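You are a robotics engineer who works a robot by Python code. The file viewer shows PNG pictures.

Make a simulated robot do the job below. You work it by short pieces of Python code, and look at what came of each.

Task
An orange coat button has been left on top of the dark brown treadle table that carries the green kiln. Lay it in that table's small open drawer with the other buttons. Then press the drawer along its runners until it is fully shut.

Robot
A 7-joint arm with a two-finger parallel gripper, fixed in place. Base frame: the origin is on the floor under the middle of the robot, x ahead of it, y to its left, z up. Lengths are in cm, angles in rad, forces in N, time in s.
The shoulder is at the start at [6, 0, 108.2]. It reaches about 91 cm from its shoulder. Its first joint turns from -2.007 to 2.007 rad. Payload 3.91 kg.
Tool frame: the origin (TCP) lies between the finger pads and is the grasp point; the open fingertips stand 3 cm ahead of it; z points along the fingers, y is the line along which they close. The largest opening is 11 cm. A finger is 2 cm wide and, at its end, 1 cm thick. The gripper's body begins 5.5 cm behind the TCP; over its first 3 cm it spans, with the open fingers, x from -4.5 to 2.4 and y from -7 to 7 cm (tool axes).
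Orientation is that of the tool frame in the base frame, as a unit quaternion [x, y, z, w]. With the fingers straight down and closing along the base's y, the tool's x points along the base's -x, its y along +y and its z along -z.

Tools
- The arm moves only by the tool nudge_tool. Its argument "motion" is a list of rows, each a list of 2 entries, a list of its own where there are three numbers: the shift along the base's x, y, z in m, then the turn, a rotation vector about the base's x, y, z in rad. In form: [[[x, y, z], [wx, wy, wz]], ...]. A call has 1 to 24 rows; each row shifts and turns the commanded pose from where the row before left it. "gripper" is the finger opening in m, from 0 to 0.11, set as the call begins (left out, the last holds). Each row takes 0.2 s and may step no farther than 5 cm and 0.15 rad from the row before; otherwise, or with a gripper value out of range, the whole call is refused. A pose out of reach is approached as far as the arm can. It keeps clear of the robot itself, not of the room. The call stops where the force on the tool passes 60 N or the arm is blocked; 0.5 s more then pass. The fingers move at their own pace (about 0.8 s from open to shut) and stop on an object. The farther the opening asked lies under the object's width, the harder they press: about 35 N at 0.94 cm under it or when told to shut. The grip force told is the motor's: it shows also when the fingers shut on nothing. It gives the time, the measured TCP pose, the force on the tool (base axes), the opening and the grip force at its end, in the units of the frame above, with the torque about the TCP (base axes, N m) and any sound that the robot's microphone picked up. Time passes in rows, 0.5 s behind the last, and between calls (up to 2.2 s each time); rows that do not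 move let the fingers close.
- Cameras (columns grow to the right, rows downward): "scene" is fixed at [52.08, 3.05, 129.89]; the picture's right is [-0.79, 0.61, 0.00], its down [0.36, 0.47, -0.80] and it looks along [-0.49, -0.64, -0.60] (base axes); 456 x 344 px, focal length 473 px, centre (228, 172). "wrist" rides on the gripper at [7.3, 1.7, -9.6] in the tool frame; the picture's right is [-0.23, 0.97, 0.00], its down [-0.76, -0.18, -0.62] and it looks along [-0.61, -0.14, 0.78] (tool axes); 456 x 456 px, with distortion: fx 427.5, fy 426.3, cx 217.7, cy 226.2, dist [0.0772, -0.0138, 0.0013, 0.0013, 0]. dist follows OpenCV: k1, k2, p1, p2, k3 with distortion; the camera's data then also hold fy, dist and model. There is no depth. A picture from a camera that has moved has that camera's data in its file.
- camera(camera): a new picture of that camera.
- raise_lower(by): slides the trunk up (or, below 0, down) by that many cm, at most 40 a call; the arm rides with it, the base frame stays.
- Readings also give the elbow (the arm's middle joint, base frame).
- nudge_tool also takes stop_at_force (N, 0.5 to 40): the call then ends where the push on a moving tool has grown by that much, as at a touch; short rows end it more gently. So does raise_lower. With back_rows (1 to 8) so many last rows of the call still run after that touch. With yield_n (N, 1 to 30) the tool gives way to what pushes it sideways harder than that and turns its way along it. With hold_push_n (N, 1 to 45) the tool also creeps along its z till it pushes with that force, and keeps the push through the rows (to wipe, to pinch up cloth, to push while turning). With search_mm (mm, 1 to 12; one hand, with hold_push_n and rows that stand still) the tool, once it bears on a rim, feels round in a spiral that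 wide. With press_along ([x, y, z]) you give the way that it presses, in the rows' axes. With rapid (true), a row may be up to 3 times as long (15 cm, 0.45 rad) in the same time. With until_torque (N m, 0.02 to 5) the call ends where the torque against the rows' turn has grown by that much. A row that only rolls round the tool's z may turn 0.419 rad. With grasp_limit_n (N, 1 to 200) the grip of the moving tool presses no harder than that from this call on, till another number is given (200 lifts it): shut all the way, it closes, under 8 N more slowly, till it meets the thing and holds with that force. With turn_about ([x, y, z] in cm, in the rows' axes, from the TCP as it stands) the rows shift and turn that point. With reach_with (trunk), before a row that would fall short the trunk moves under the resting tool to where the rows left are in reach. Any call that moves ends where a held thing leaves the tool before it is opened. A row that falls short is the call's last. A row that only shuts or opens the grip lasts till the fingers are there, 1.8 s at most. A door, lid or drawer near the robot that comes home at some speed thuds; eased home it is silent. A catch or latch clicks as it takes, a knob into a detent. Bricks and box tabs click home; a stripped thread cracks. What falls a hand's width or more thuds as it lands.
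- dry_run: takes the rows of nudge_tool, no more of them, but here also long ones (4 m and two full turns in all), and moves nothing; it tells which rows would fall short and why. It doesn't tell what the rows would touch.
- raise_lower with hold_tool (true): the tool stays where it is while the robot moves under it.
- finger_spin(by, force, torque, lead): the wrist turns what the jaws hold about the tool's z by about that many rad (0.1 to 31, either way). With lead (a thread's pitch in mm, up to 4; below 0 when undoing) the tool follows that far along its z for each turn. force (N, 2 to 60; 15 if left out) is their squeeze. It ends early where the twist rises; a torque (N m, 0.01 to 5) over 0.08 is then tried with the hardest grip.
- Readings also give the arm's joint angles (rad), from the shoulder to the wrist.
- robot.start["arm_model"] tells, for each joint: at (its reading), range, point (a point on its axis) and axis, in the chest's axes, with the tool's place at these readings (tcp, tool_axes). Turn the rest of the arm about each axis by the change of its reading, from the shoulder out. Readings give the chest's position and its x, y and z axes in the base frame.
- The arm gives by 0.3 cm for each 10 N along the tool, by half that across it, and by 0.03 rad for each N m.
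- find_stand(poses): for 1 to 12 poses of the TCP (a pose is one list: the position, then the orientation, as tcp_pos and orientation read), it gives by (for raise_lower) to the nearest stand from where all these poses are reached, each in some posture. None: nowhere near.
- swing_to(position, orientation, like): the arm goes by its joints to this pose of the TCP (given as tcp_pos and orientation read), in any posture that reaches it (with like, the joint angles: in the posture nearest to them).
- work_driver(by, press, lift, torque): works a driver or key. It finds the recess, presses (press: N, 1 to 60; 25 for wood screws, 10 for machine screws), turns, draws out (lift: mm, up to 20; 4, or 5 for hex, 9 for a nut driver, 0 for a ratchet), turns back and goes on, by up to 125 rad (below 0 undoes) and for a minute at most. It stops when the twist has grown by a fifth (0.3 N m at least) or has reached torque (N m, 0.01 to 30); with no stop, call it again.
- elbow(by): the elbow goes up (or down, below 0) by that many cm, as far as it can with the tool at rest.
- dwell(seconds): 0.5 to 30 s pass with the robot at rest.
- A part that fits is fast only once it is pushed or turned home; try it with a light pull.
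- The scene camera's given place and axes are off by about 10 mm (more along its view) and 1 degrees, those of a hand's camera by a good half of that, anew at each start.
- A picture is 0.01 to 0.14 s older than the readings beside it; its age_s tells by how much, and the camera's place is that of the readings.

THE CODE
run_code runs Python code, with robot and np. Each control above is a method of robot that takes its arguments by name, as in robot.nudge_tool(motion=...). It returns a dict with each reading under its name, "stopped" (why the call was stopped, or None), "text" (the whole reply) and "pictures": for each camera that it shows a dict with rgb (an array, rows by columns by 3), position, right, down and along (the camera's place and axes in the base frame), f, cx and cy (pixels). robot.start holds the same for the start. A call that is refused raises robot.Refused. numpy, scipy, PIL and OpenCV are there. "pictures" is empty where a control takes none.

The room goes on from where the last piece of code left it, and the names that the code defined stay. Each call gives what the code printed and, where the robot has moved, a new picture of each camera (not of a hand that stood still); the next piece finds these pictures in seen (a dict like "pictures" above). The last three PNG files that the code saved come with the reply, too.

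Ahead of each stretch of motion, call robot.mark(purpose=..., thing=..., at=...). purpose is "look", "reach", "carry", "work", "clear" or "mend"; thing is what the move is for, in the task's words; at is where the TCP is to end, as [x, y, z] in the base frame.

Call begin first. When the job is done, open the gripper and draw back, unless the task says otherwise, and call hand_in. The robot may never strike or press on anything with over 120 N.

Request:
begin()

```text
The code runs in /workdir/runs/start0.
time: 0.0
tcp_pos: [-8.77, -48.63, 99.6]
orientation: [0.0, 1.0, 0.0, 0.0]
contact_force: [0.7, 0.0, -0.2]
torque: [0.03, -0.02, -0.01]
gripper_width: 11.02
grasp_force: 0.0
joint angles: [1.681, 0.616, -0.271, 1.702, 0.206, 0.852, -2.04]
elbow: [2.35, -25.26, 137.45]
trunk travel left (down, up): [-66.7, 32.3]
chest position: [0.03, 0.01, 108.23]
chest axes: [[1.0, 0.0003, -0.0001], [-0.0003, 1.0, 0.0001], [0.0001, -0.0001, 1.0]]
at 0 s; pictures: scene, wrist
```

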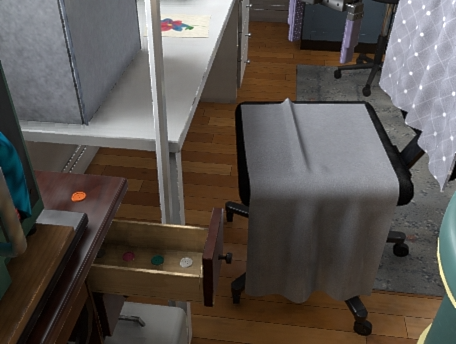

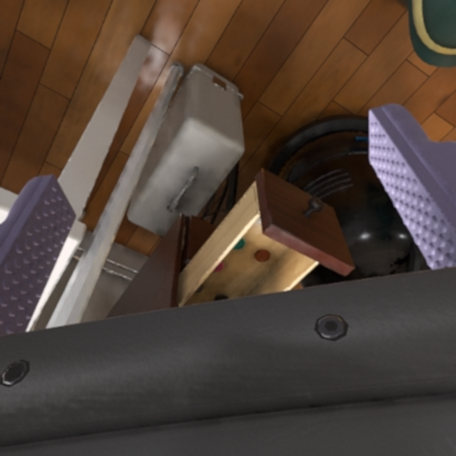

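```python
from PIL import Image
import cv2
s=robot.start
print({k:v for k,v in s.items() if k not in('pictures',)})
for n,p in s['pictures'].items():
    print(n,{k:v for k,v in p.items() if k!='rgb'})
    Image.fromarray(p['rgb']).resize((p['rgb'].shape[1]*3,p['rgb'].shape[0]*3),Image.LANCZOS).save(n+'0.png')
```

```text
{'stopped': None, 'text': 'time: 0.0\ntcp_pos: [-8.77, -48.63, 99.6]\norientation: [0.0, 1.0, 0.0, 0.0]\ncontact_force: [0.7, 0.0, -0.2]\ntorque: [0.03, -0.02, -0.01]\ngripper_width: 11.02\ngrasp_force: 0.0\njoint angles: [1.681, 0.616, -0.271, 1.702, 0.206, 0.852, -2.04]\nelbow: [2.35, -25.26, 137.45]\ntrunk travel left (down, up): [-66.7, 32.3]\nchest position: [0.03, 0.01, 108.23]\nchest axes: [[1.0, 0.0003, -0.0001], [-0.0003, 1.0, 0.0001], [0.0001, -0.0001, 1.0]]', 'time': 0.0, 'tcp_pos': [-8.77, -48.63, 99.6], 'orientation': [0.0, 1.0, 0.0, 0.0], 'contact_force': [0.7, 0.0, -0.2], 'torque': [0.03, -0.02, -0.01], 'gripper_width': 11.02, 'grasp_force': 0.0, 'joint angles': [1.681, 0.616, -0.271, 1.702, 0.206, 0.852, -2.04], 'elbow': [2.35, -25.26, 137.45], 'trunk travel left (down, up)': [-66.7, 32.3], 'chest position': [0.03, 0.01, 108.23], 'chest axes': [[1.0, 0.0003, -0.0001], [-0.0003, 1.0, 0.0001], [0.0001, -0.0001, 1.0]], 'arm_model': {'at': [1.68058, 0.61662, -0.27018, 1.70187, 0.2063, 0.8512, -2.03959], 'range': [[-1.95477, 1.95477], [-0.31416, 2.70526], [-2.56563, 2.56563], [0.03491, 2.56563], [-2.86234, 2.86234], [-2.00713, 2.00713], [-3.00197, 3.00197]], 'point': [[6.0, 0.01, -9.98], [5.99, 0.01, 0.02], [5.26, -6.69, 9.53], [2.21, -25.14, 29.63], [-1.59, -34.33, 25.82], [-8.79, -48.54, 11.86], [-8.8, -48.54, 4.86]], 'axis': [[0.0001, -0.0001, -1.0], [0.994, -0.1096, 0.0001], [-0.0634, -0.5747, 0.8159], [0.934, -0.3222, -0.1543], [-0.3402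, -0.6707, -0.6591], [0.8919, -0.4521, -0.0003], [-0.0003, 0.0001, -1.0]], 'slides': [False, False, False, False, False, False, False], 'tcp': [-8.8, -48.54, -8.64], 'tool_axes': [[-1.0, 0.0003, 0.0003], [0.0003, 1.0, 0.0001], [-0.0003, 0.0001, -1.0]]}}
scene {'position': array([ 52.08,   3.05, 129.89]), 'right': array([-0.7914,  0.6113,  0.    ]), 'down': array([ 0.3642,  0.4715, -0.8032]), 'along': array([-0.491 , -0.6357, -0.5957]), 'f': 472.6, 'cx': 228.0, 'cy': 172.0, 'age_s': 0.028}
wrist {'position': array([-16.07, -46.92, 109.08]), 'right': array([2.270e-01, 9.739e-01, 6.000e-04]), 'down': array([ 0.7613, -0.1778,  0.6236]), 'along': array([ 0.6074, -0.141 , -0.7818]), 'f': 427.5, 'cx': 217.7, 'cy': 226.2, 'fy': 426.3, 'dist': array([ 0.0772, -0.0138,  0.0013,  0.0013,  0.    ]), 'model': 'radial', 'age_s': 0.04}
at 0 s; pictures: scene0.png, wrist0.png
```

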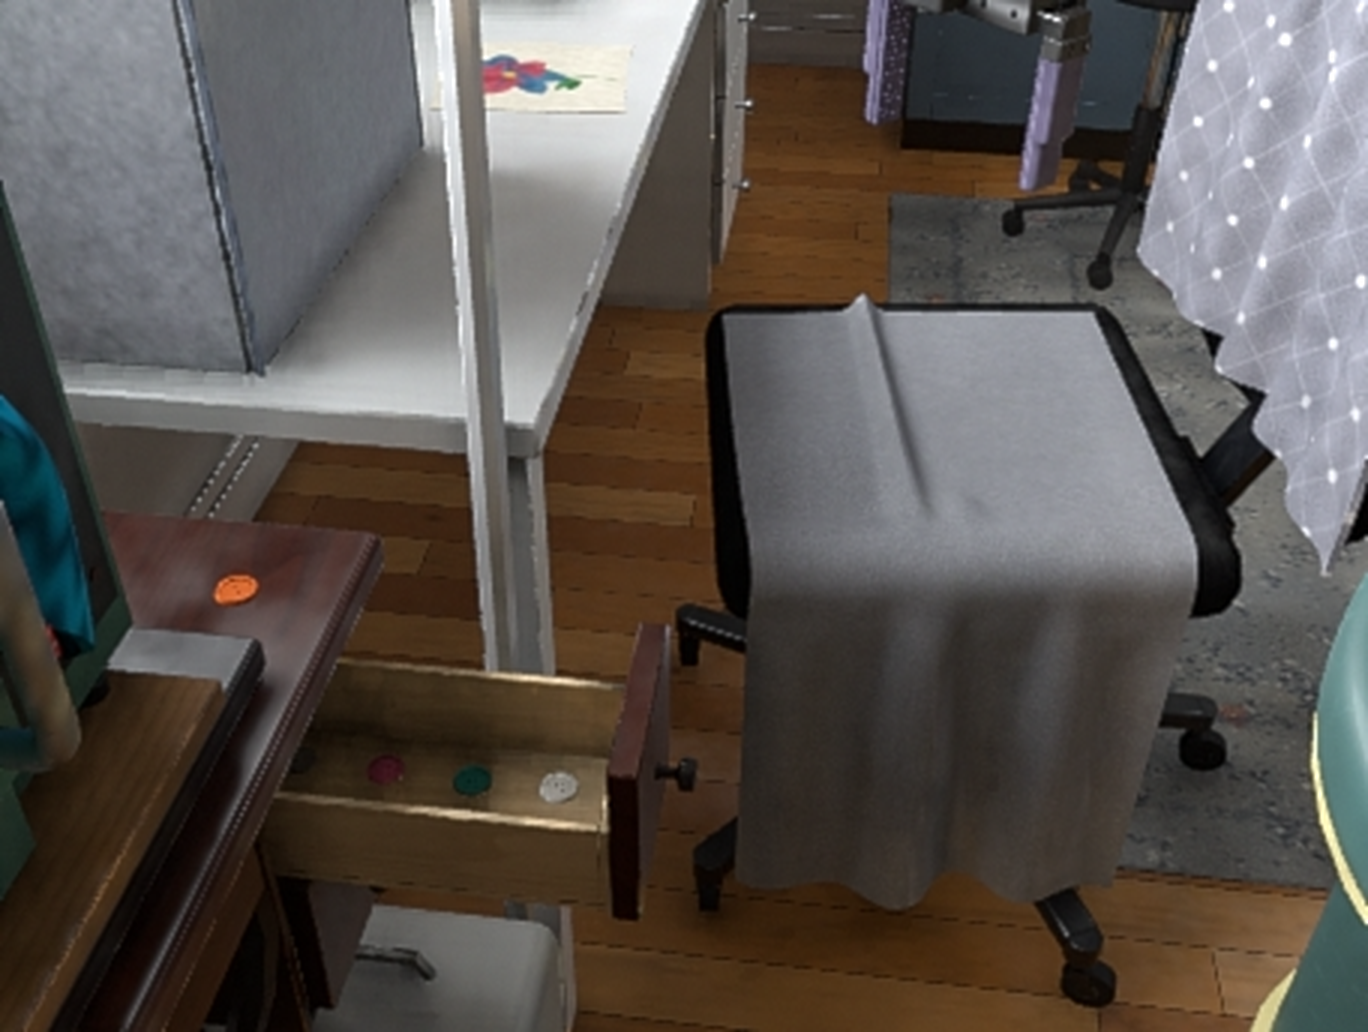

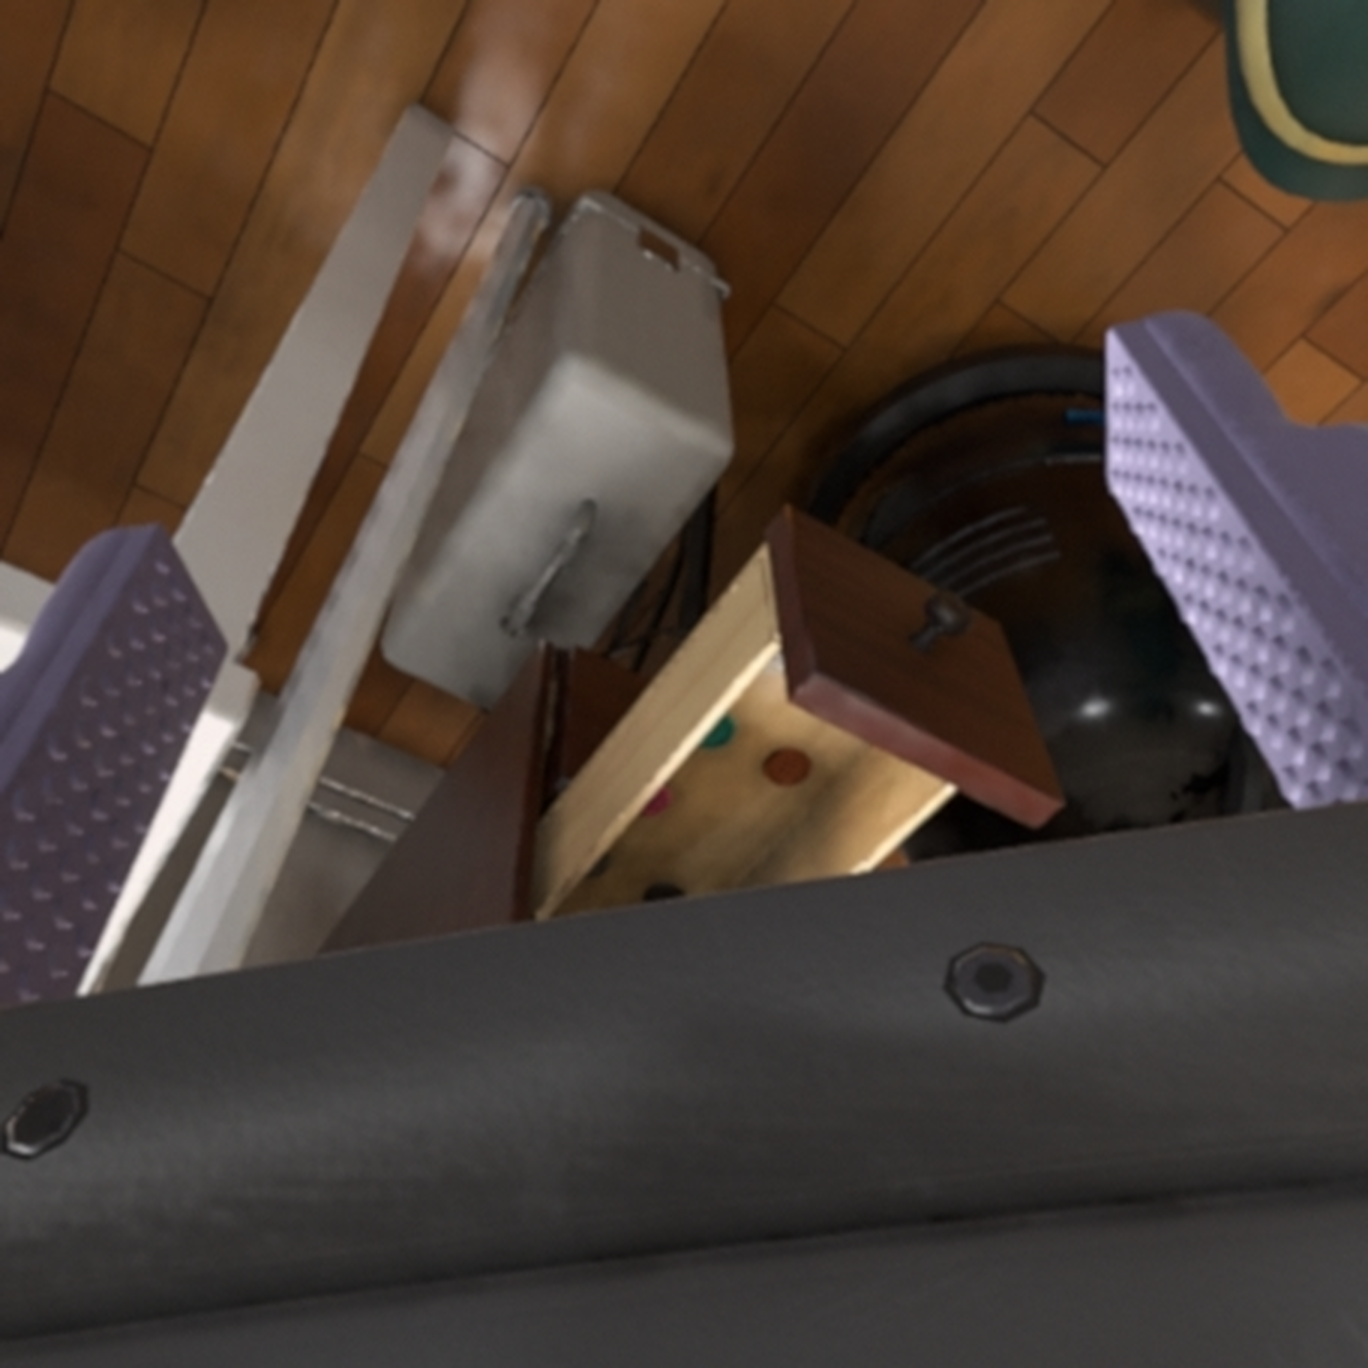

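```python
def ray(p,u,v):
    if 'dist' in p:
        K=np.array([[p['f'],0,p['cx']],[0,p['fy'],p['cy']],[0,0,1]])
        x,y=cv2.undistortPoints(np.array([[[u,v]]],float),K,np.array(p['dist'],float))[0,0]
    else:
        x=(u-p['cx'])/p['f'];y=(v-p['cy'])/p['f']
    d=x*np.array(p['right'])+y*np.array(p['down'])+np.array(p['along'])
    return np.array(p['position'],float),d/np.linalg.norm(d)
def tri(rs):
    A=np.zeros((3,3));b=np.zeros(3)
    for o,d in rs:
        M=np.eye(3)-np.outer(d,d);A+=M;b+=M@o
    X=np.linalg.solve(A,b)
    return X,[round(float(np.linalg.norm(np.cross(X-o,d))),2) for o,d in rs]
def onz(p,u,v,z):
    o,d=ray(p,u,v);return o+d*(z-o[2])/d[2]
def proj(p,X):
    r=np.array(X,float)-p['position']
    c=np.array([r@p['right'],r@p['down'],r@p['along']])
    if 'dist' in p:
        K=np.array([[p['f'],0,p['cx']],[0,p['fy'],p['cy']],[0,0,1]])
        return cv2.projectPoints(c[None],np.zeros(3),np.zeros(3),K,np.array(p['dist'],float))[0].ravel()
    return np.array([p['cx']+p['f']*c[0]/c[2],p['cy']+p['f']*c[1]/c[2]])
np.set_printoptions(precision=2,suppress=True)
S0=s['pictures']['scene'];W0=s['pictures']['wrist']
def c3(a): return ((a[0]+.5)/3-.5,(a[1]+.5)/3-.5)
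pairs={'green':((472,780),(714,729)),'mag':((386,770),(652,797)),'topfar_out':((668,625),(812,675)),'topfar_in':((640,625),(790,700)),'topnear_out':((638,775),(1063,803)),'topnear_in':((610,772),(1035,826)),'knob':((686,773),(945,612)),'botnear':((642,915),(1000,622))}
for k,(a,b) in pairs.items():
    print(k,*tri([ray(S0,*c3(a)),ray(W0,*c3(b))]))
for z in (72,74,76,78,80):
    print(z,'btn',onz(S0,*c3((236,589)),z),'corner',onz(S0,*c3((378,535)),z),'edge',onz(S0,*c3((120,1030)),z),'far',onz(S0,*c3((105,512)),z))
def crop(p,x0,y0,x1,y1,k,name):
    Image.fromarray(p['rgb'][y0:y1,x0:x1]).resize(((x1-x0)*k,(y1-y0)*k),Image.BICUBIC).save(name)
crop(S0,0,120,150,280,8,'a.png')
crop(S0,70,190,250,344,7,'b.png')
```

```text
green [ 24.35 -53.87  62.57] [0.81, 0.81]
mag [ 28.26 -57.9   62.49] [0.89, 0.89]
topfar_out [ 13.06 -48.33  73.56] [0.59, 0.59]
topfar_in [ 14.27 -49.37  73.39] [0.71, 0.71]
topnear_out [ 21.56 -39.88  73.35] [0.5, 0.5]
topnear_in [ 22.62 -40.97  73.33] [0.5, 0.5]
knob [ 15.98 -42.82  67.4 ] [0.53, 0.53]
botnear [ 21.53 -39.83  61.59] [0.54, 0.54]
72 btn [ 31.9 -70.2  72. ] corner [ 21.98 -69.76  72.  ] edge [ 49.22 -43.24  72.  ] far [ 35.62 -83.6   72.  ]
74 btn [ 32.6  -67.67  74.  ] corner [ 23.02 -67.25  74.  ] edge [ 49.32 -41.64  74.  ] far [ 36.19 -80.61  74.  ]
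76 btn [ 33.29 -65.14  76.  ] corner [ 24.06 -64.73  76.  ] edge [ 49.41 -40.04  76.  ] far [ 36.76 -77.62  76.  ]
78 btn [ 33.99 -62.61  78.  ] corner [ 25.1  -62.22  78.  ] edge [ 49.51 -38.44  78.  ] far [ 37.33 -74.62  78.  ]
80 btn [ 34.69 -60.08  80.  ] corner [ 26.14 -59.7   80.  ] edge [ 49.61 -36.84  80.  ] far [ 37.9  -71.63  80.  ]
at 0 s; pictures: a.png, b.png
```

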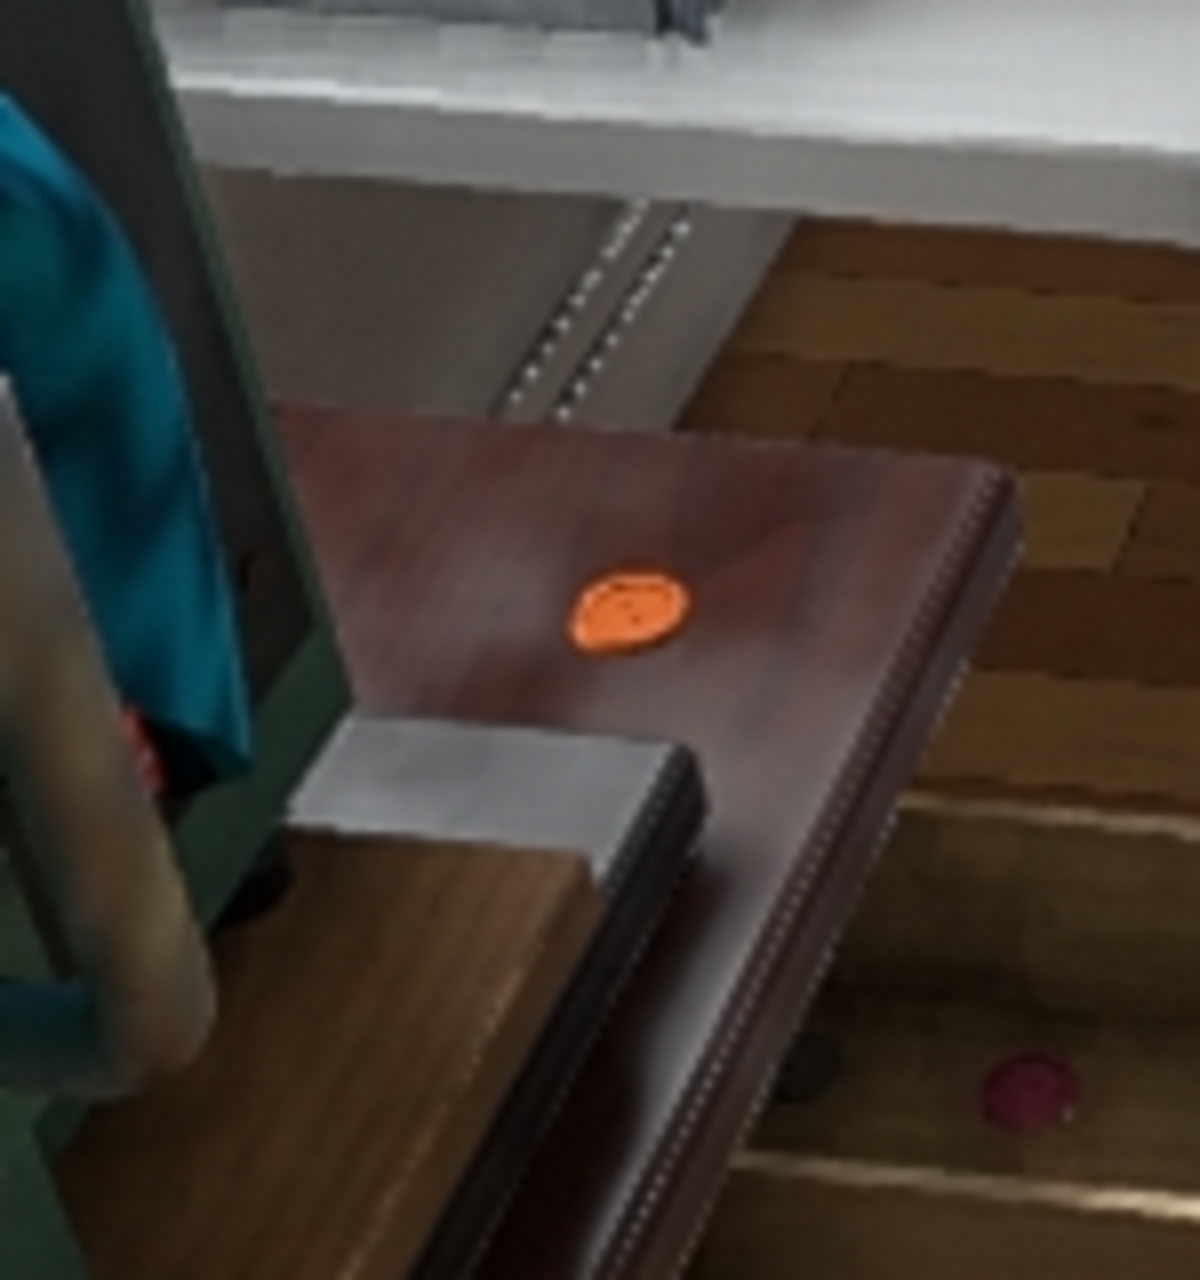

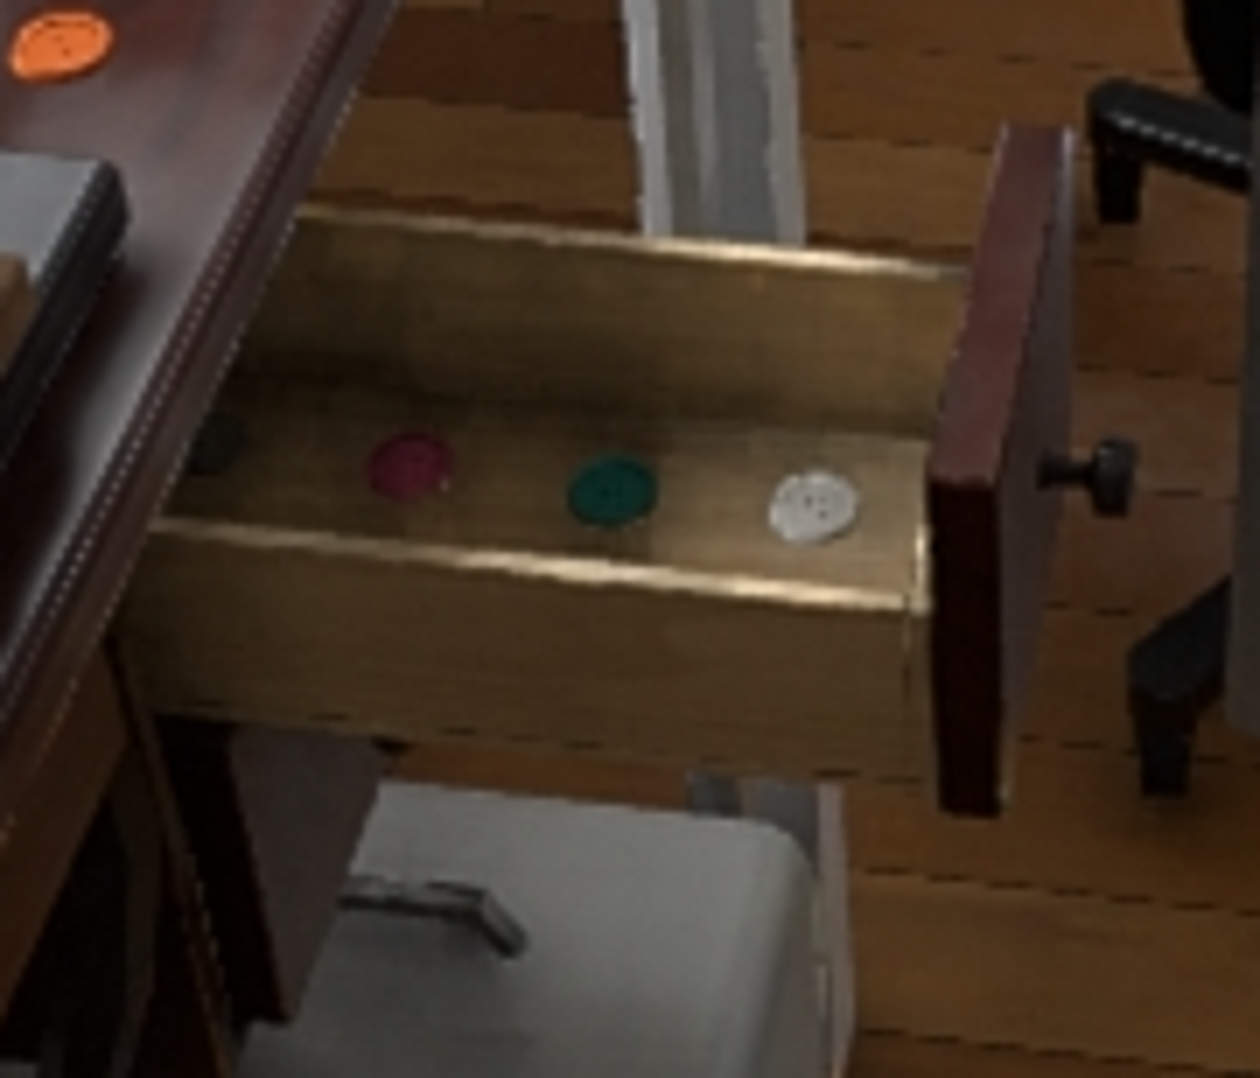

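```python
A=np.array([1,-1,0])/2**.5;L=np.array([1,1,0])/2**.5;Z=np.array([0,0,1.])
def uv(X): return np.array([X@A,X@L,X[2]])
def xyz(u,v,z): return u*A+v*L+z*Z
def plane(p,a,b):
    o,d1=ray(p,*a);_,d2=ray(p,*b);n=np.cross(d1,d2);n/=np.linalg.norm(n);return n,n@o
n1,c1=plane(S0,c3((500,660)),c3((457,0)));n2,c2=plane(W0,c3((530,205)),c3((195,970)))
for z in (0,40,76,100,120,150):
    X=np.linalg.solve(np.array([n1,n2,Z]),[c1,c2,z]);print('post',X,uv(X))
print('post foot',onz(W0,*c3((530,205)),0))
for z in (76,78,80,82,84):
    print(z,'slab',uv(onz(S0,*c3((256,640)),z)),'board',uv(onz(S0,*c3((220,682)),z)),'kiln',uv(onz(S0,*c3((131,627)),z)),'foot',uv(onz(S0,*c3((97,700)),z)),'btn',uv(onz(S0,*c3((236,589)),z)),'corner',uv(onz(S0,*c3((378,535)),z)))
for z in (90,100,105,110,115):
    print(z,'kiln edge',uv(onz(S0,*c3((0,185)),z)))
for z in (72,76,80):
    print('white table corner',uv(onz(S0,*c3((535,428)),z)),'box',uv(onz(S0,*c3((258,375)),z)))
print(uv(np.array(s['tcp_pos'])), uv(np.array([6,0,108.])), uv(S0['position']))
for sg in (1,-1):
    print(proj(S0,np.array(s['tcp_pos'])+[0,sg*6,-3])*3+1, proj(W0,np.array(s['tcp_pos'])+[0,sg*5.5,-3])*3+1)
```

```text
post [ 17.82 -65.93   0.  ] [ 59.22 -34.02   0.  ]
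post [ 15.64 -67.46  40.  ] [ 58.76 -36.64  40.  ]
post [ 13.67 -68.84  76.  ] [ 58.34 -39.01  76.  ]
post [ 12.36 -69.76 100.  ] [ 58.06 -40.58 100.  ]
post [ 11.27 -70.52 120.  ] [ 57.83 -41.9  120.  ]
post [  9.63 -71.67 150.  ] [ 57.49 -43.87 150.  ]
post foot [ 16.9  -65.17   0.  ]
76 slab [ 66.73 -18.27  76.  ] board [ 67.42 -14.67  76.  ] kiln [ 74.31 -18.43  76.  ] foot [ 73.5  -12.46  76.  ] btn [ 69.6  -22.52  76.  ] corner [ 62.79 -28.76  76.  ]
78 slab [ 65.54 -16.14  78.  ] board [ 66.2  -12.68  78.  ] kiln [ 72.84 -16.3   78.  ] foot [ 72.05 -10.55  78.  ] btn [ 68.3  -20.23  78.  ] corner [ 61.74 -26.24  78.  ]
80 slab [ 64.35 -14.02  80.  ] board [ 64.99 -10.69  80.  ] kiln [ 71.37 -14.17  80.  ] foot [70.61 -8.64 80.  ] btn [ 67.01 -17.95  80.  ] corner [ 60.7  -23.73  80.  ]
82 slab [ 63.16 -11.9   82.  ] board [63.77 -8.7  82.  ] kiln [ 69.89 -12.04  82.  ] foot [69.17 -6.73 82.  ] btn [ 65.71 -15.67  82.  ] corner [ 59.66 -21.22  82.  ]
84 slab [61.97 -9.77 84.  ] board [62.56 -6.71 84.  ] kiln [68.42 -9.91 84.  ] foot [67.73 -4.82 84.  ] btn [ 64.42 -13.39  84.  ] corner [ 58.61 -18.7   84.  ]
90 kiln edge [ 93.32 -46.5   90.  ]
100 kiln edge [ 78.61 -25.07 100.  ]
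105 kiln edge [ 71.26 -14.36 105.  ]
110 kiln edge [ 63.91  -3.64 110.  ]
115 kiln edge [ 56.56   7.07 115.  ]
white table corner [ 57.18 -48.11  72.  ] box [ 80.58 -52.87  72.  ]
white table corner [ 55.62 -42.09  76.  ] box [ 77.41 -46.52  76.  ]
white table corner [ 54.07 -36.07  80.  ] box [ 74.24 -40.17  80.  ]
[ 28.19 -40.59  99.6 ] [  4.24   4.24 108.  ] [ 34.67  38.98 129.89]
[1049.28  211.62] [1163.61  404.32]
[896.69 145.72] [197.35 599.82]
at 0 s; pictures: none, as the robot has not moved
```

```python
from scipy.spatial.transform import Rotation as R
crop(S0,270,0,390,80,10,'a.png')
R0=R.from_quat([0,1,0,0])
def ori(yaw,tilt=0,tdir=A):
    r=R.from_rotvec(Z*np.radians(yaw))*R0
    ax=np.cross(-Z,tdir);ax/=np.linalg.norm(ax)
    return R.from_rotvec(ax*np.radians(tilt))*r
p0=np.array(s['tcp_pos'])
for b in ([33.3,-65.1,79],[33.5,-63.5,79],[33.5,-62,80]):
    r=ori(45)
    print(b,robot.dry_run(motion=[[list((np.array(b)-p0)/100),list((r*R0.inv()).as_rotvec())]])['text'])
    print(robot.find_stand(poses=[list(b)+list(r.as_quat())])['text'])
```

```text
[33.3, -65.1, 79] would fall short: row 1 (row 1: the arm is stretched; short by 0.8 cm and 0.017 rad; the last pose is in reach with the trunk moved by -10.0 cm; with reach_with the robot looks for a place from which the rows are in reach)
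by: None
[33.5, -63.5, 79] every row is in reach
by: None
[33.5, -62, 80] every row is in reach
by: None
at 0 s; pictures: scene, wrist, a.png
```

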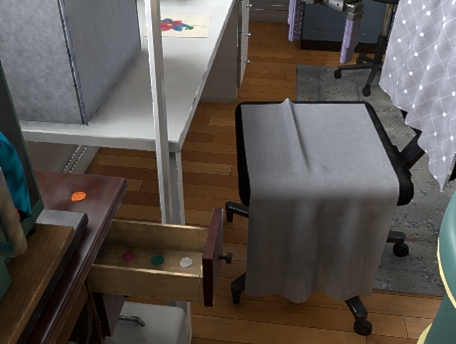

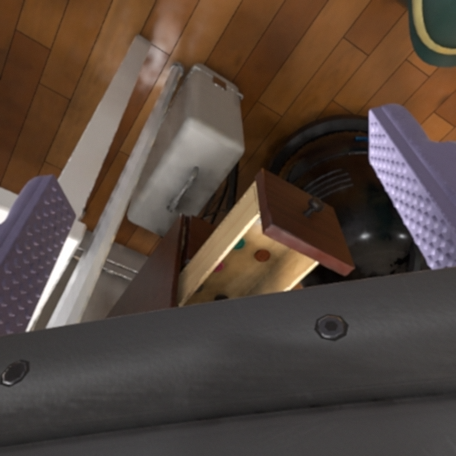

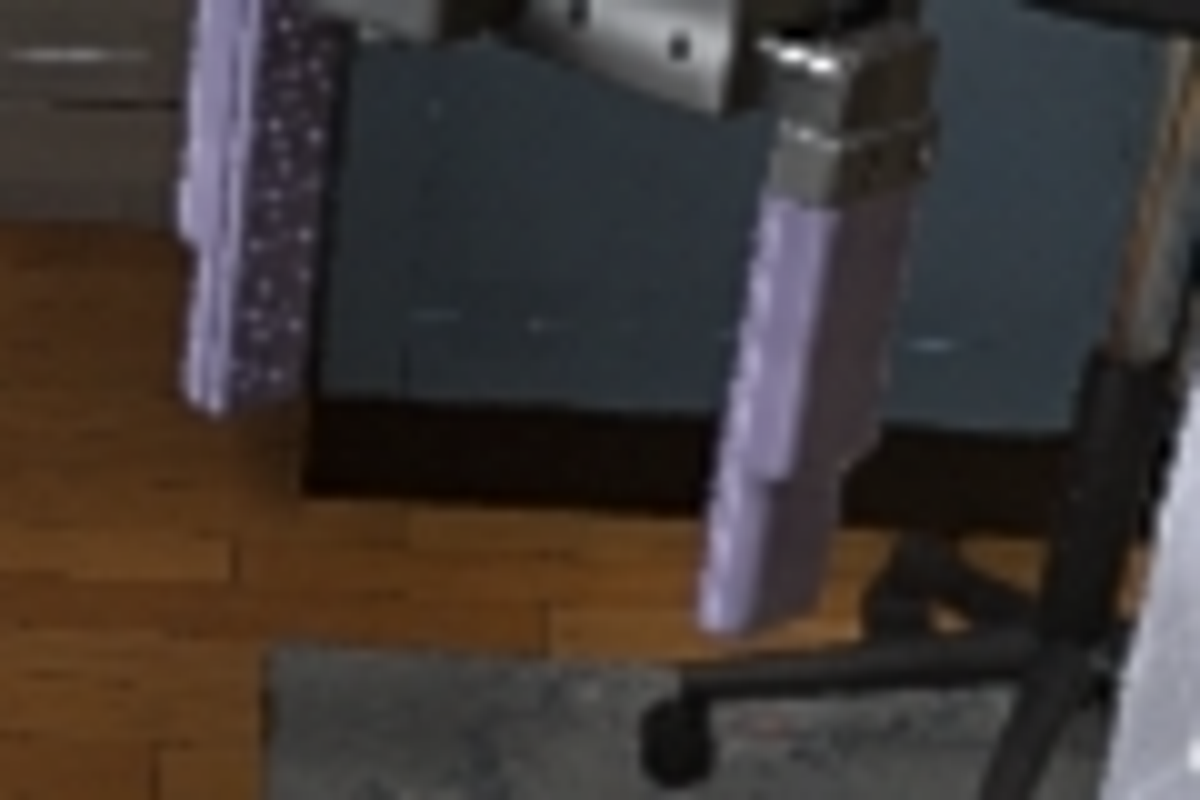

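```python
from scipy.optimize import least_squares
def adj(p,dr,dt,Rt=None):
    q=dict(p)
    if Rt is not None: dr=Rt.apply(dr);dt=Rt.apply(dt)
    r=R.from_rotvec(dr)
    for k in('right','down','along'): q[k]=r.apply(p[k])
    q['position']=np.array(p['position'])+dt
    return q
names=list(pairs)
X0=np.array([tri([ray(S0,*c3(a)),ray(W0,*c3(b))])[0] for a,b in pairs.values()])
def res(x):
    S=adj(S0,x[0:3],x[3:6]);W=adj(W0,x[6:9],x[9:12],R0)
    r=list(x[0:3]/0.012)+list(x[3:6]/0.8)+list(x[6:9]/0.007)+list(x[9:12]/0.4)
    for i,(a,b) in enumerate(pairs.values()):
        X=x[12+3*i:15+3*i]
        r+=list((proj(S,X)-c3(a))/1.0)+list((proj(W,X)-c3(b))/1.5)
    r+=list((proj(S,p0+[0.8,6,-3])-[270+72.2-.5,63.3-.5])/1)+list((proj(S,p0+[0.8,-6,-3])-[270+20.5-.5,41.3-.5])/1)
    r+=list((proj(W,p0+[0,5.5,-3])-c3((1108,410)))/4)+list((proj(W,p0+[0,-5.5,-3])-c3((196,587)))/4)
    return np.array(r)
o=least_squares(res,np.r_[np.zeros(12),X0.ravel()]);x=o.x;print(o.cost,x[:3]*57.3,x[3:6],x[6:9]*57.3,x[9:12])
S=adj(S0,x[0:3],x[3:6]);W=adj(W0,x[6:9],x[9:12],R0)
for i,k in enumerate(names):print(k,uv(x[12+3*i:15+3*i]))
n1,c1=plane(S,c3((500,660)),c3((457,0)));n2,c2=plane(W,c3((530,205)),c3((195,970)))
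for z in (0,76,100,130):
    X=np.linalg.solve(np.array([n1,n2,Z]),[c1,c2,z]);print('post',uv(X))
print(uv(onz(W,*c3((530,205)),0)))
for z in (74,76,78,80,82):
    print(z,'slab',uv(onz(S,*c3((256,640)),z)),'kiln',uv(onz(S,*c3((131,627)),z)),'btn',uv(onz(S,*c3((236,589)),z)),'corner',uv(onz(S,*c3((378,535)),z)),uv(onz(S,*c3((120,1030)),z)))
```

```text
3.7400117957554255 [ 0.63 -0.21 -0.5 ] [-0.08  0.07 -0.55] [ 0.07 -0.08 -0.15] [ 0.23  0.34 -0.53]
green [ 54.84 -20.16  62.06]
mag [ 60.42 -20.29  62.06]
topfar_out [ 42.98 -24.15  72.95]
topfar_in [ 44.56 -24.04  72.79]
topnear_out [ 42.98 -12.04  72.97]
topnear_in [ 44.5  -12.08  72.97]
knob [ 41.11 -18.12  66.8 ]
botnear [ 42.91 -12.07  61.06]
post [ 58.04 -33.88   0.  ]
post [ 57.29 -38.86  76.  ]
post [ 57.05 -40.43 100.  ]
post [ 56.75 -42.39 130.  ]
[ 57.99 -33.88   0.  ]
74 slab [ 66.24 -18.71  74.  ] kiln [ 73.88 -18.9   74.  ] btn [ 69.07 -22.97  74.  ] corner [ 62.11 -29.18  74.  ] [63.08  6.37 74.  ]
76 slab [ 65.09 -16.62  76.  ] kiln [ 72.46 -16.81  76.  ] btn [ 67.82 -20.73  76.  ] corner [ 61.11 -26.72  76.  ] [62.05  7.55 76.  ]
78 slab [ 63.95 -14.54  78.  ] kiln [ 71.04 -14.71  78.  ] btn [ 66.58 -18.49  78.  ] corner [ 60.12 -24.26  78.  ] [61.02  8.73 78.  ]
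80 slab [ 62.8  -12.45  80.  ] kiln [ 69.62 -12.62  80.  ] btn [ 65.33 -16.25  80.  ] corner [ 59.12 -21.79  80.  ] [59.99  9.9  80.  ]
82 slab [ 61.66 -10.37  82.  ] kiln [ 68.2  -10.53  82.  ] btn [ 64.08 -14.01  82.  ] corner [ 58.13 -19.33  82.  ] [58.96 11.08 82.  ]
at 0 s; pictures: none, as the robot has not moved
```

```python
cmdp=p0.copy();cmdr=R0
def rows_path(pts,r1=None,step=3.0,rstep=0.11,n=None):
    P=np.array([cmdp]+[np.array(p,float) for p in pts])
    if len(P)>2:
        for _ in range(3):
            Q=[P[0]]
            for i in range(len(P)-1):
                if i>0:Q.append(.75*P[i]+.25*P[i+1])
                if i<len(P)-2:Q.append(.25*P[i]+.75*P[i+1])
            Q.append(P[-1]);P=np.array(Q)
    d=np.r_[0,np.cumsum(np.linalg.norm(np.diff(P,axis=0),axis=1))]
    rv=np.zeros(3) if r1 is None else (r1*cmdr.inv()).as_rotvec()
    if n is None: n=int(min(24,max(3,np.ceil(max(d[-1]/step,np.linalg.norm(rv)/rstep)*1.5))))
    t=np.linspace(0,1,n+1);e=3*t**2-2*t**3
    pp=np.stack([np.interp(e*d[-1],d,P[:,k]) for k in range(3)],1)
    return [[[float(a) for a in (pp[i+1]-pp[i])/100],[float(a) for a in rv*(e[i+1]-e[i])]] for i in range(n)],pp
log=[]
def go(pts,r1=None,step=3.0,rstep=0.11,n=None,**kw):
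    global cmdp,cmdr,last
    rows,pp=rows_path(pts,r1,step,rstep,n)
    last=robot.nudge_tool(motion=rows,**kw)
    if last['stopped']:
        cmdp=np.array(last['tcp_pos']);cmdr=R.from_quat(last['orientation'])
    else:
        cmdp=pp[-1].copy()
        if r1 is not None:cmdr=r1
    log.append(last)
    print(last['text']);print('stopped',last['stopped'],'uv',uv(np.array(last['tcp_pos'])))
    return last
def big(p,name,k=3):
    Image.fromarray(p['rgb']).resize((p['rgb'].shape[1]*k,p['rgb'].shape[0]*k),Image.LANCZOS).save(name)
T=xyz(60,-21,91)
rows,_=rows_path([xyz(46,-25,96),T],ori(45))
d=robot.dry_run(motion=rows)['text'];print(d)
if 'every row' in d:
    robot.mark(purpose='reach',thing='orange coat button',at=[33.2,-62.9,79.2])
    go([xyz(46,-25,96),T],ori(45),gripper=0.05)
    S1=robot.camera(camera='scene')['pictures']['scene'];W1=robot.camera(camera='wrist')['pictures']['wrist'];r1=last
    big(S1,'s.png');big(W1,'w.png')
```

```text
every row is in reach
time: 4.5
tcp_pos: [27.68, -57.09, 90.98]
orientation: [-0.381, 0.925, 0.002, 0.0]
contact_force: [0.2, 0.4, 0.7]
torque: [-0.01, 0.0, -0.02]
gripper_width: 5.04
grasp_force: 0.0
joint angles: [1.18, 0.965, -0.058, 1.253, 0.058, 0.929, -2.028]
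elbow: [18.63, -31.6, 127.2]
joints allow a turn about the tool's z of: [5.585, -1.571]
trunk travel left (down, up): [-66.7, 32.3]
chest position: [0.09, 0.02, 108.16]
chest axes: [[1.0, 0.0003, -0.0001], [-0.0003, 1.0, 0.0], [0.0001, 0.0, 1.0]]
stopped None uv [ 59.94 -20.8   90.98]
at 4 s; pictures: scene, wrist, s.png, w.png
```

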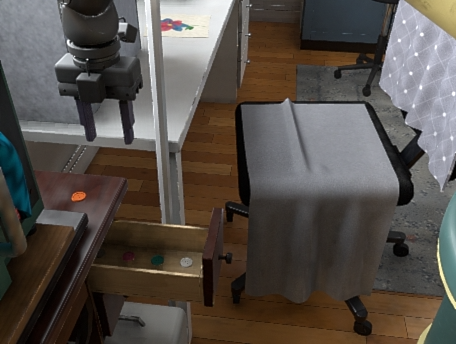

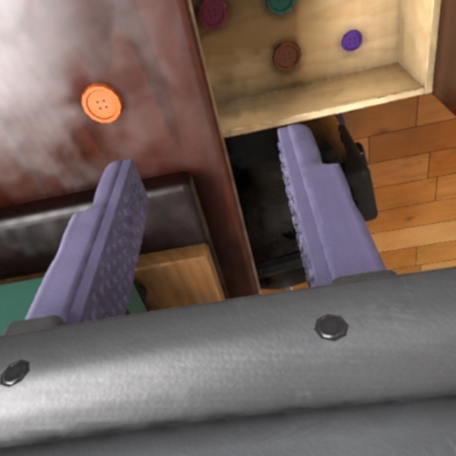

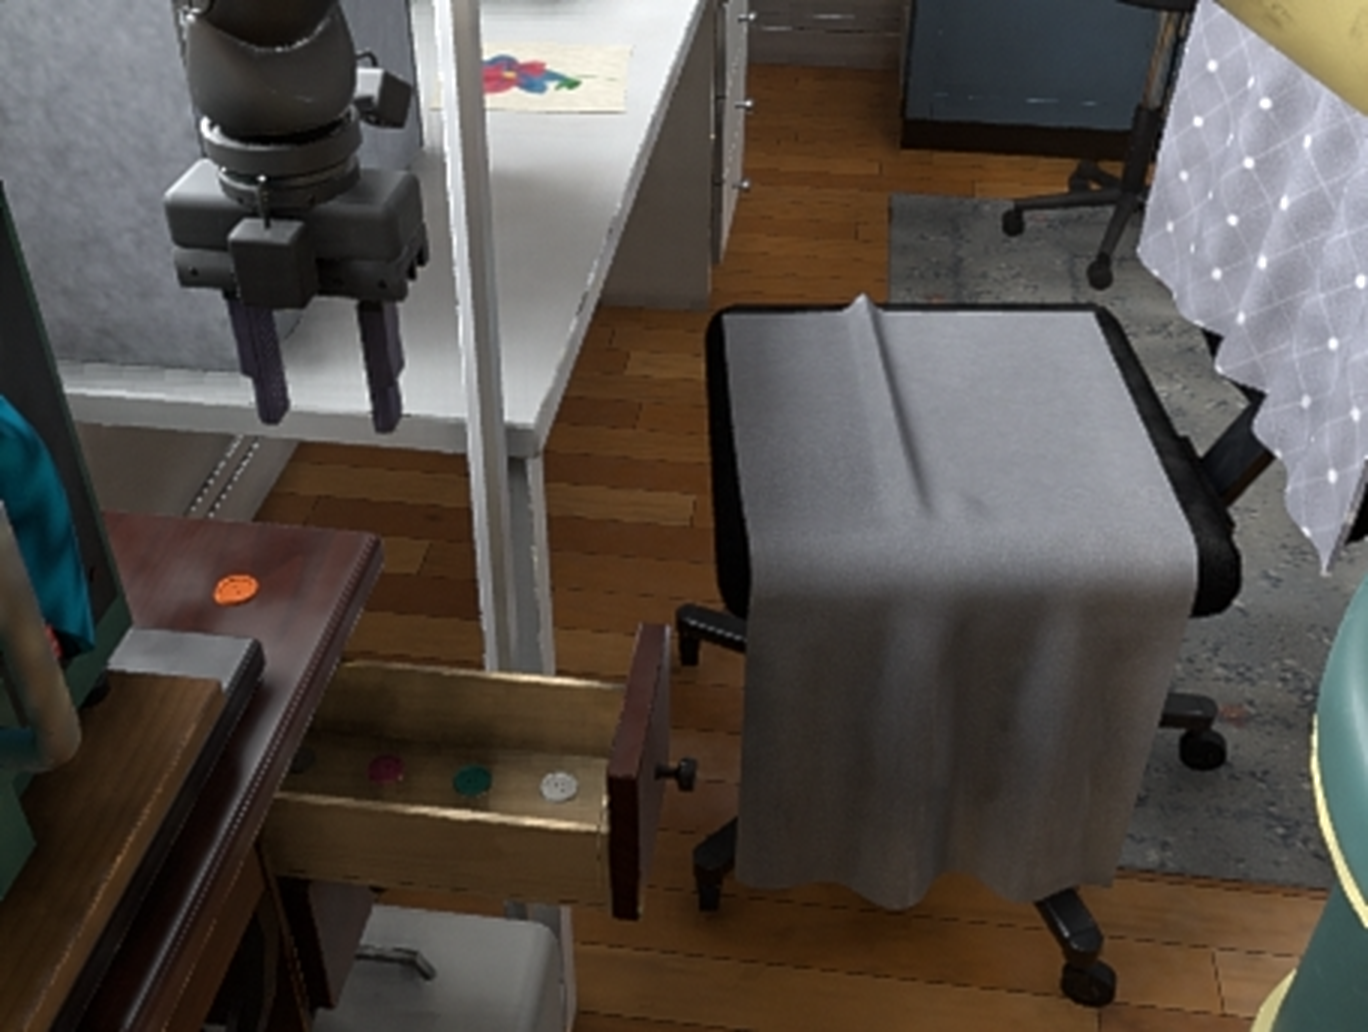

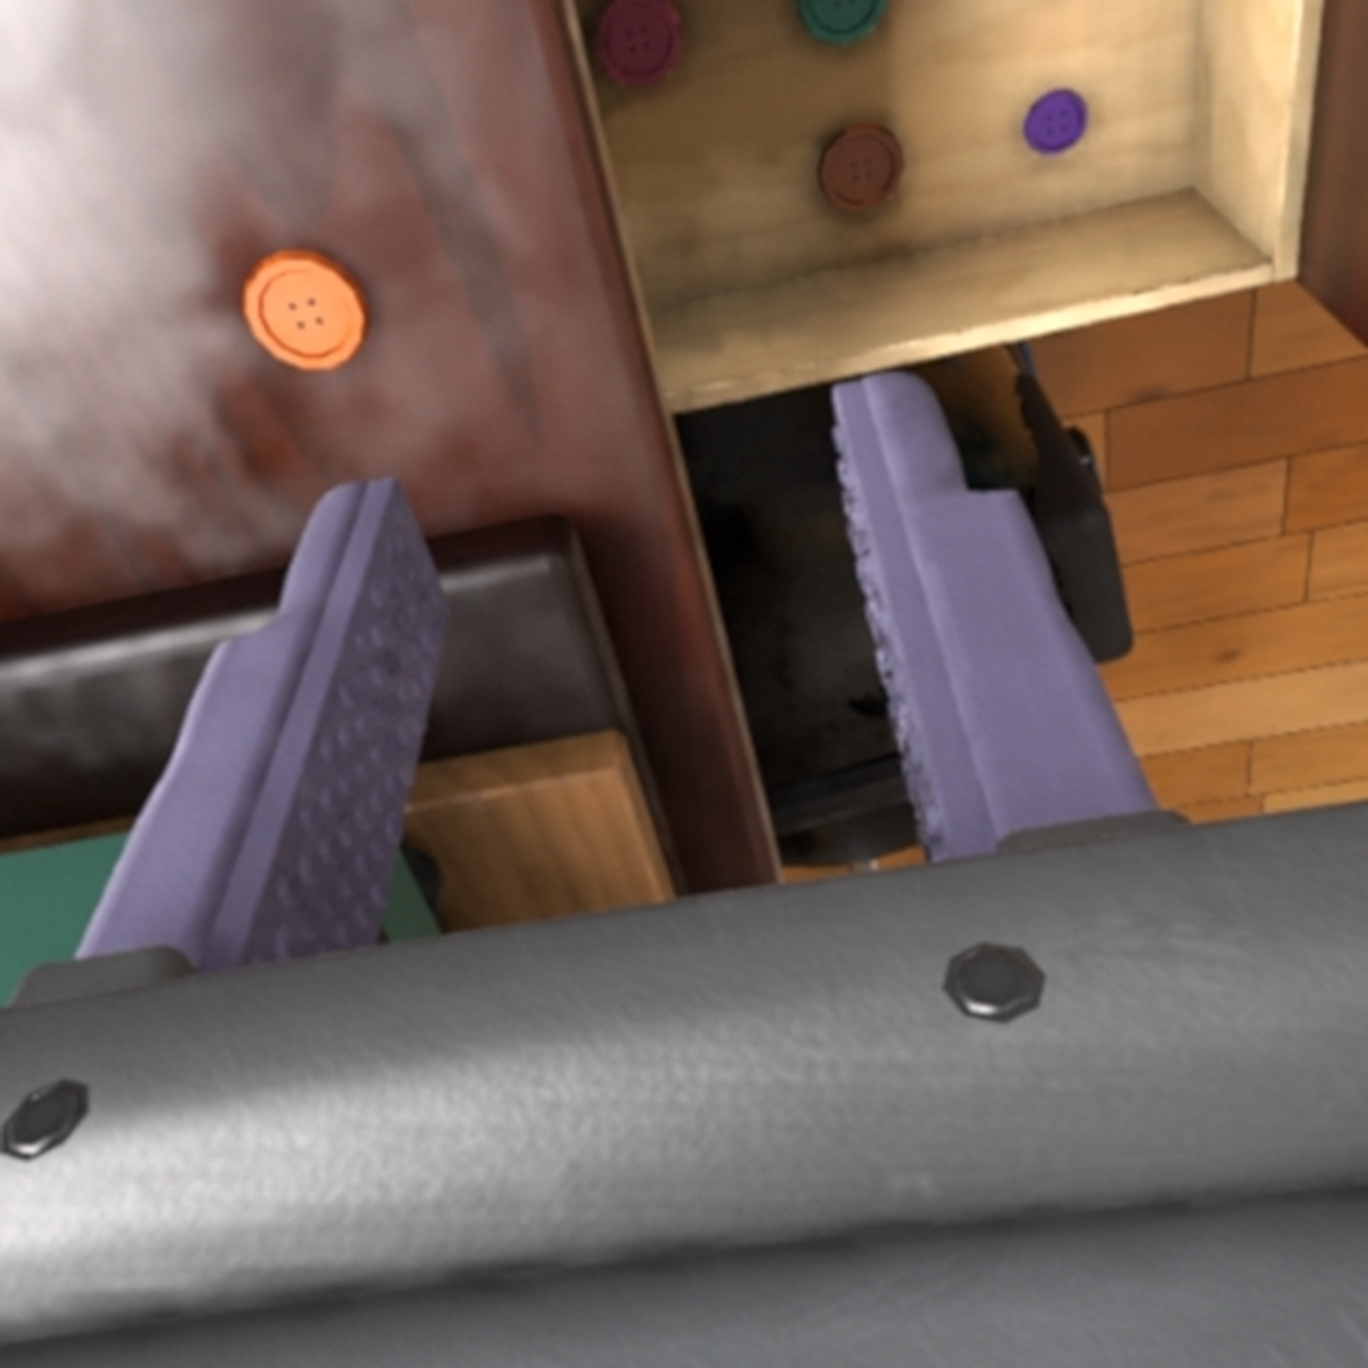

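```python
def orange(p,box=None):
    im=p['rgb'].astype(int);hsv=cv2.cvtColor(p['rgb'],cv2.COLOR_RGB2HSV)
    m=((im[...,0]>190)&(im[...,0]-im[...,2]>95)&(hsv[...,0]<16)).astype(np.uint8)
    if box: 
        mm=np.zeros_like(m);mm[box[1]:box[3],box[0]:box[2]]=1;m*=mm
    cs,_=cv2.findContours(m,cv2.RETR_EXTERNAL,cv2.CHAIN_APPROX_NONE)
    c=max(cs,key=cv2.contourArea);return cv2.fitEllipse(c),c[:,0,:]
print(orange(S1,(60,180,100,210))[0],orange(W1)[0])
p1=np.array(r1['tcp_pos']);R1=R.from_quat(r1['orientation'])
views={'S':(S0,None,None),'W0':(W0,R0,p0),'W1':(W1,R1,p1)}
obs={k:{'S':c3(a),'W0':c3(b)} for k,(a,b) in pairs.items()}
obs['green']['W1']=c3((842,-1));obs['mag']['W1']=c3((638,39))
obs['brown']={'W0':c3((787,766)),'W1':c3((861,169))}
obs['btn']={'S':c3((236,588)),'W1':c3((306,313))}
obs['board']={'S':c3((220,683)),'W1':c3((622,758))}
obs['sidetop']={'S':c3((606,828)),'W0':c3((955,790)),'W1':c3((1296,277))}
# known points: (view, world point, pixel, sigma)
known=[('S',p0+[0.8,6,-3],[341.7,62.8],1),('S',p0+[0.8,-6,-3],[290,40.8],1),
 ('S',p1+R1.apply([-.8,3,3]),c3((385,433)),1),('S',p1+R1.apply([-.8,-3,3]),c3((270,424)),1)]
fing=[('W0',1,5.51,(1108,330)),('W0',-1,5.51,(1108,490)),('W0',1,-5.51,(163,525)),('W0',-1,-5.51,(228,647)),('W1',1,2.52,(832,383)),('W1',1,-2.52,(397,477)),('W1',-1,-2.52,(448,605))]
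def cam(x,v):
    p,Rt,_=views[v]
    return adj(p,x[0:3],x[3:6]) if Rt is None else adj(p,x[6:9],x[9:12],Rt)
def solve():
    global x,PT
    names=list(obs)
    X0=np.array([tri([ray(views[v][0],*px) for v,px in obs[k].items()])[0] for k in names])
    def res(x):
        C={v:cam(x,v) for v in views}
        r=list(x[0:3]/0.012)+list(x[3:6]/0.8)+list(x[6:9]/0.008)+list(x[9:12]/0.5)+[(x[12]-1)/0.15,(x[13]-3)/0.1]
        for i,k in enumerate(names):
            for v,px in obs[k].items(): r+=list((proj(C[v],x[14+3*i:17+3*i])-px)/(0.7 if v=='S' else 1.5))
        for v,X,px,sg in known:r+=list((proj(C[v],X)-px)/sg)
        for v,sx,y,px in fing:r+=list((proj(C[v],views[v][2]+views[v][1].apply([sx*x[12],y,x[13]]))-c3(px))/2)
        return np.array(r)
    o=least_squares(res,np.r_[np.zeros(12),1,3,X0.ravel()],loss='soft_l1');x=o.x
    print(o.cost,x[:3]*57.3,x[3:6],x[6:9]*57.3,x[9:14]);print(o.fun[14:])
    PT={k:x[14+3*i:17+3*i] for i,k in enumerate(names)}
    for k in PT:print(k,uv(PT[k]))
solve()
C=cam(x,'W1');zb=PT['btn'][2]
pts=np.array([uv(onz(C,*c,zb-.1)) for c in orange(W1)[1]]);print(pts.min(0),pts.max(0))
for nm,px,z in [('edge',(570,0),zb-.8),('edge',(780,880),zb-.8),('purple',(1056,122),62.3),('kiln corner',(402,850),80),('kiln corner',(440,932),82),('floorcorner',(1195,190),62)]:
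    print(nm,uv(onz(C,*c3(px),z)))
crop(S1,40,0,160,160,8,'a.png')
```

```text
((77.5645523071289, 196.31056213378906), (5.762247562408447, 12.94880485534668), 85.43170928955078) ((100.88129425048828, 103.65862274169922), (33.44194793701172, 41.488834381103516), 130.28298950195312)
27.566499882083455 [ 0.61  0.27 -0.22] [-0.4   0.05 -1.33] [-0.1   0.27 -0.54] [ 0.26  0.27 -0.84  0.97  2.99]
[-0.37  0.31 -0.34  0.54  0.56 -0.28 -0.24  0.13 -1.05  0.14  0.54  0.03
 -0.31 -0.19  0.33 -0.37  0.14  0.09 -0.15  0.16 -0.06 -0.03  0.07 -0.08
 -0.16 -0.09  0.19 -0.22  0.02  0.01 -0.03  0.03  0.23  0.1  -0.3   0.32
  0.03  0.01 -0.01 -0.02  0.42  0.12 -0.28  0.17  1.3   0.23 -1.03  0.49
 -0.89 -0.46  9.45 -8.64 -0.07 -0.01  0.01 -0.15  0.66 -0.39 -0.7   0.1
  0.27  0.18 -0.01 -0.69 -0.08 -1.4  -0.59 -0.94  0.15 -0.06 -0.56  1.86
  0.61  0.57  0.8   1.29]
green [ 54.43 -20.12  62.18]
mag [ 60.02 -20.38  62.05]
topfar_out [ 42.65 -24.12  73.01]
topfar_in [ 44.26 -24.02  72.87]
topnear_out [ 42.59 -12.03  73.06]
topnear_in [ 44.09 -12.06  73.05]
knob [ 40.73 -18.16  66.93]
botnear [ 42.45 -12.16  61.25]
brown [ 54.48 -15.56  61.95]
btn [ 66.9  -19.99  76.48]
board [63.01 -9.51 79.4 ]
sidetop [ 44.55 -12.33  68.33]
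[ 65.82 -21.17  76.38] [ 68.09 -18.79  76.38]
edge [ 60.37 -24.05  75.68]
edge [60.4  -0.73 75.68]
purple [ 49.01 -15.65  62.3 ]
kiln corner [68.46 -8.42 80.  ]
kiln corner [67.53 -7.62 82.  ]
floorcorner [ 45.04 -12.66  62.  ]
at 4 s; pictures: a.png
```

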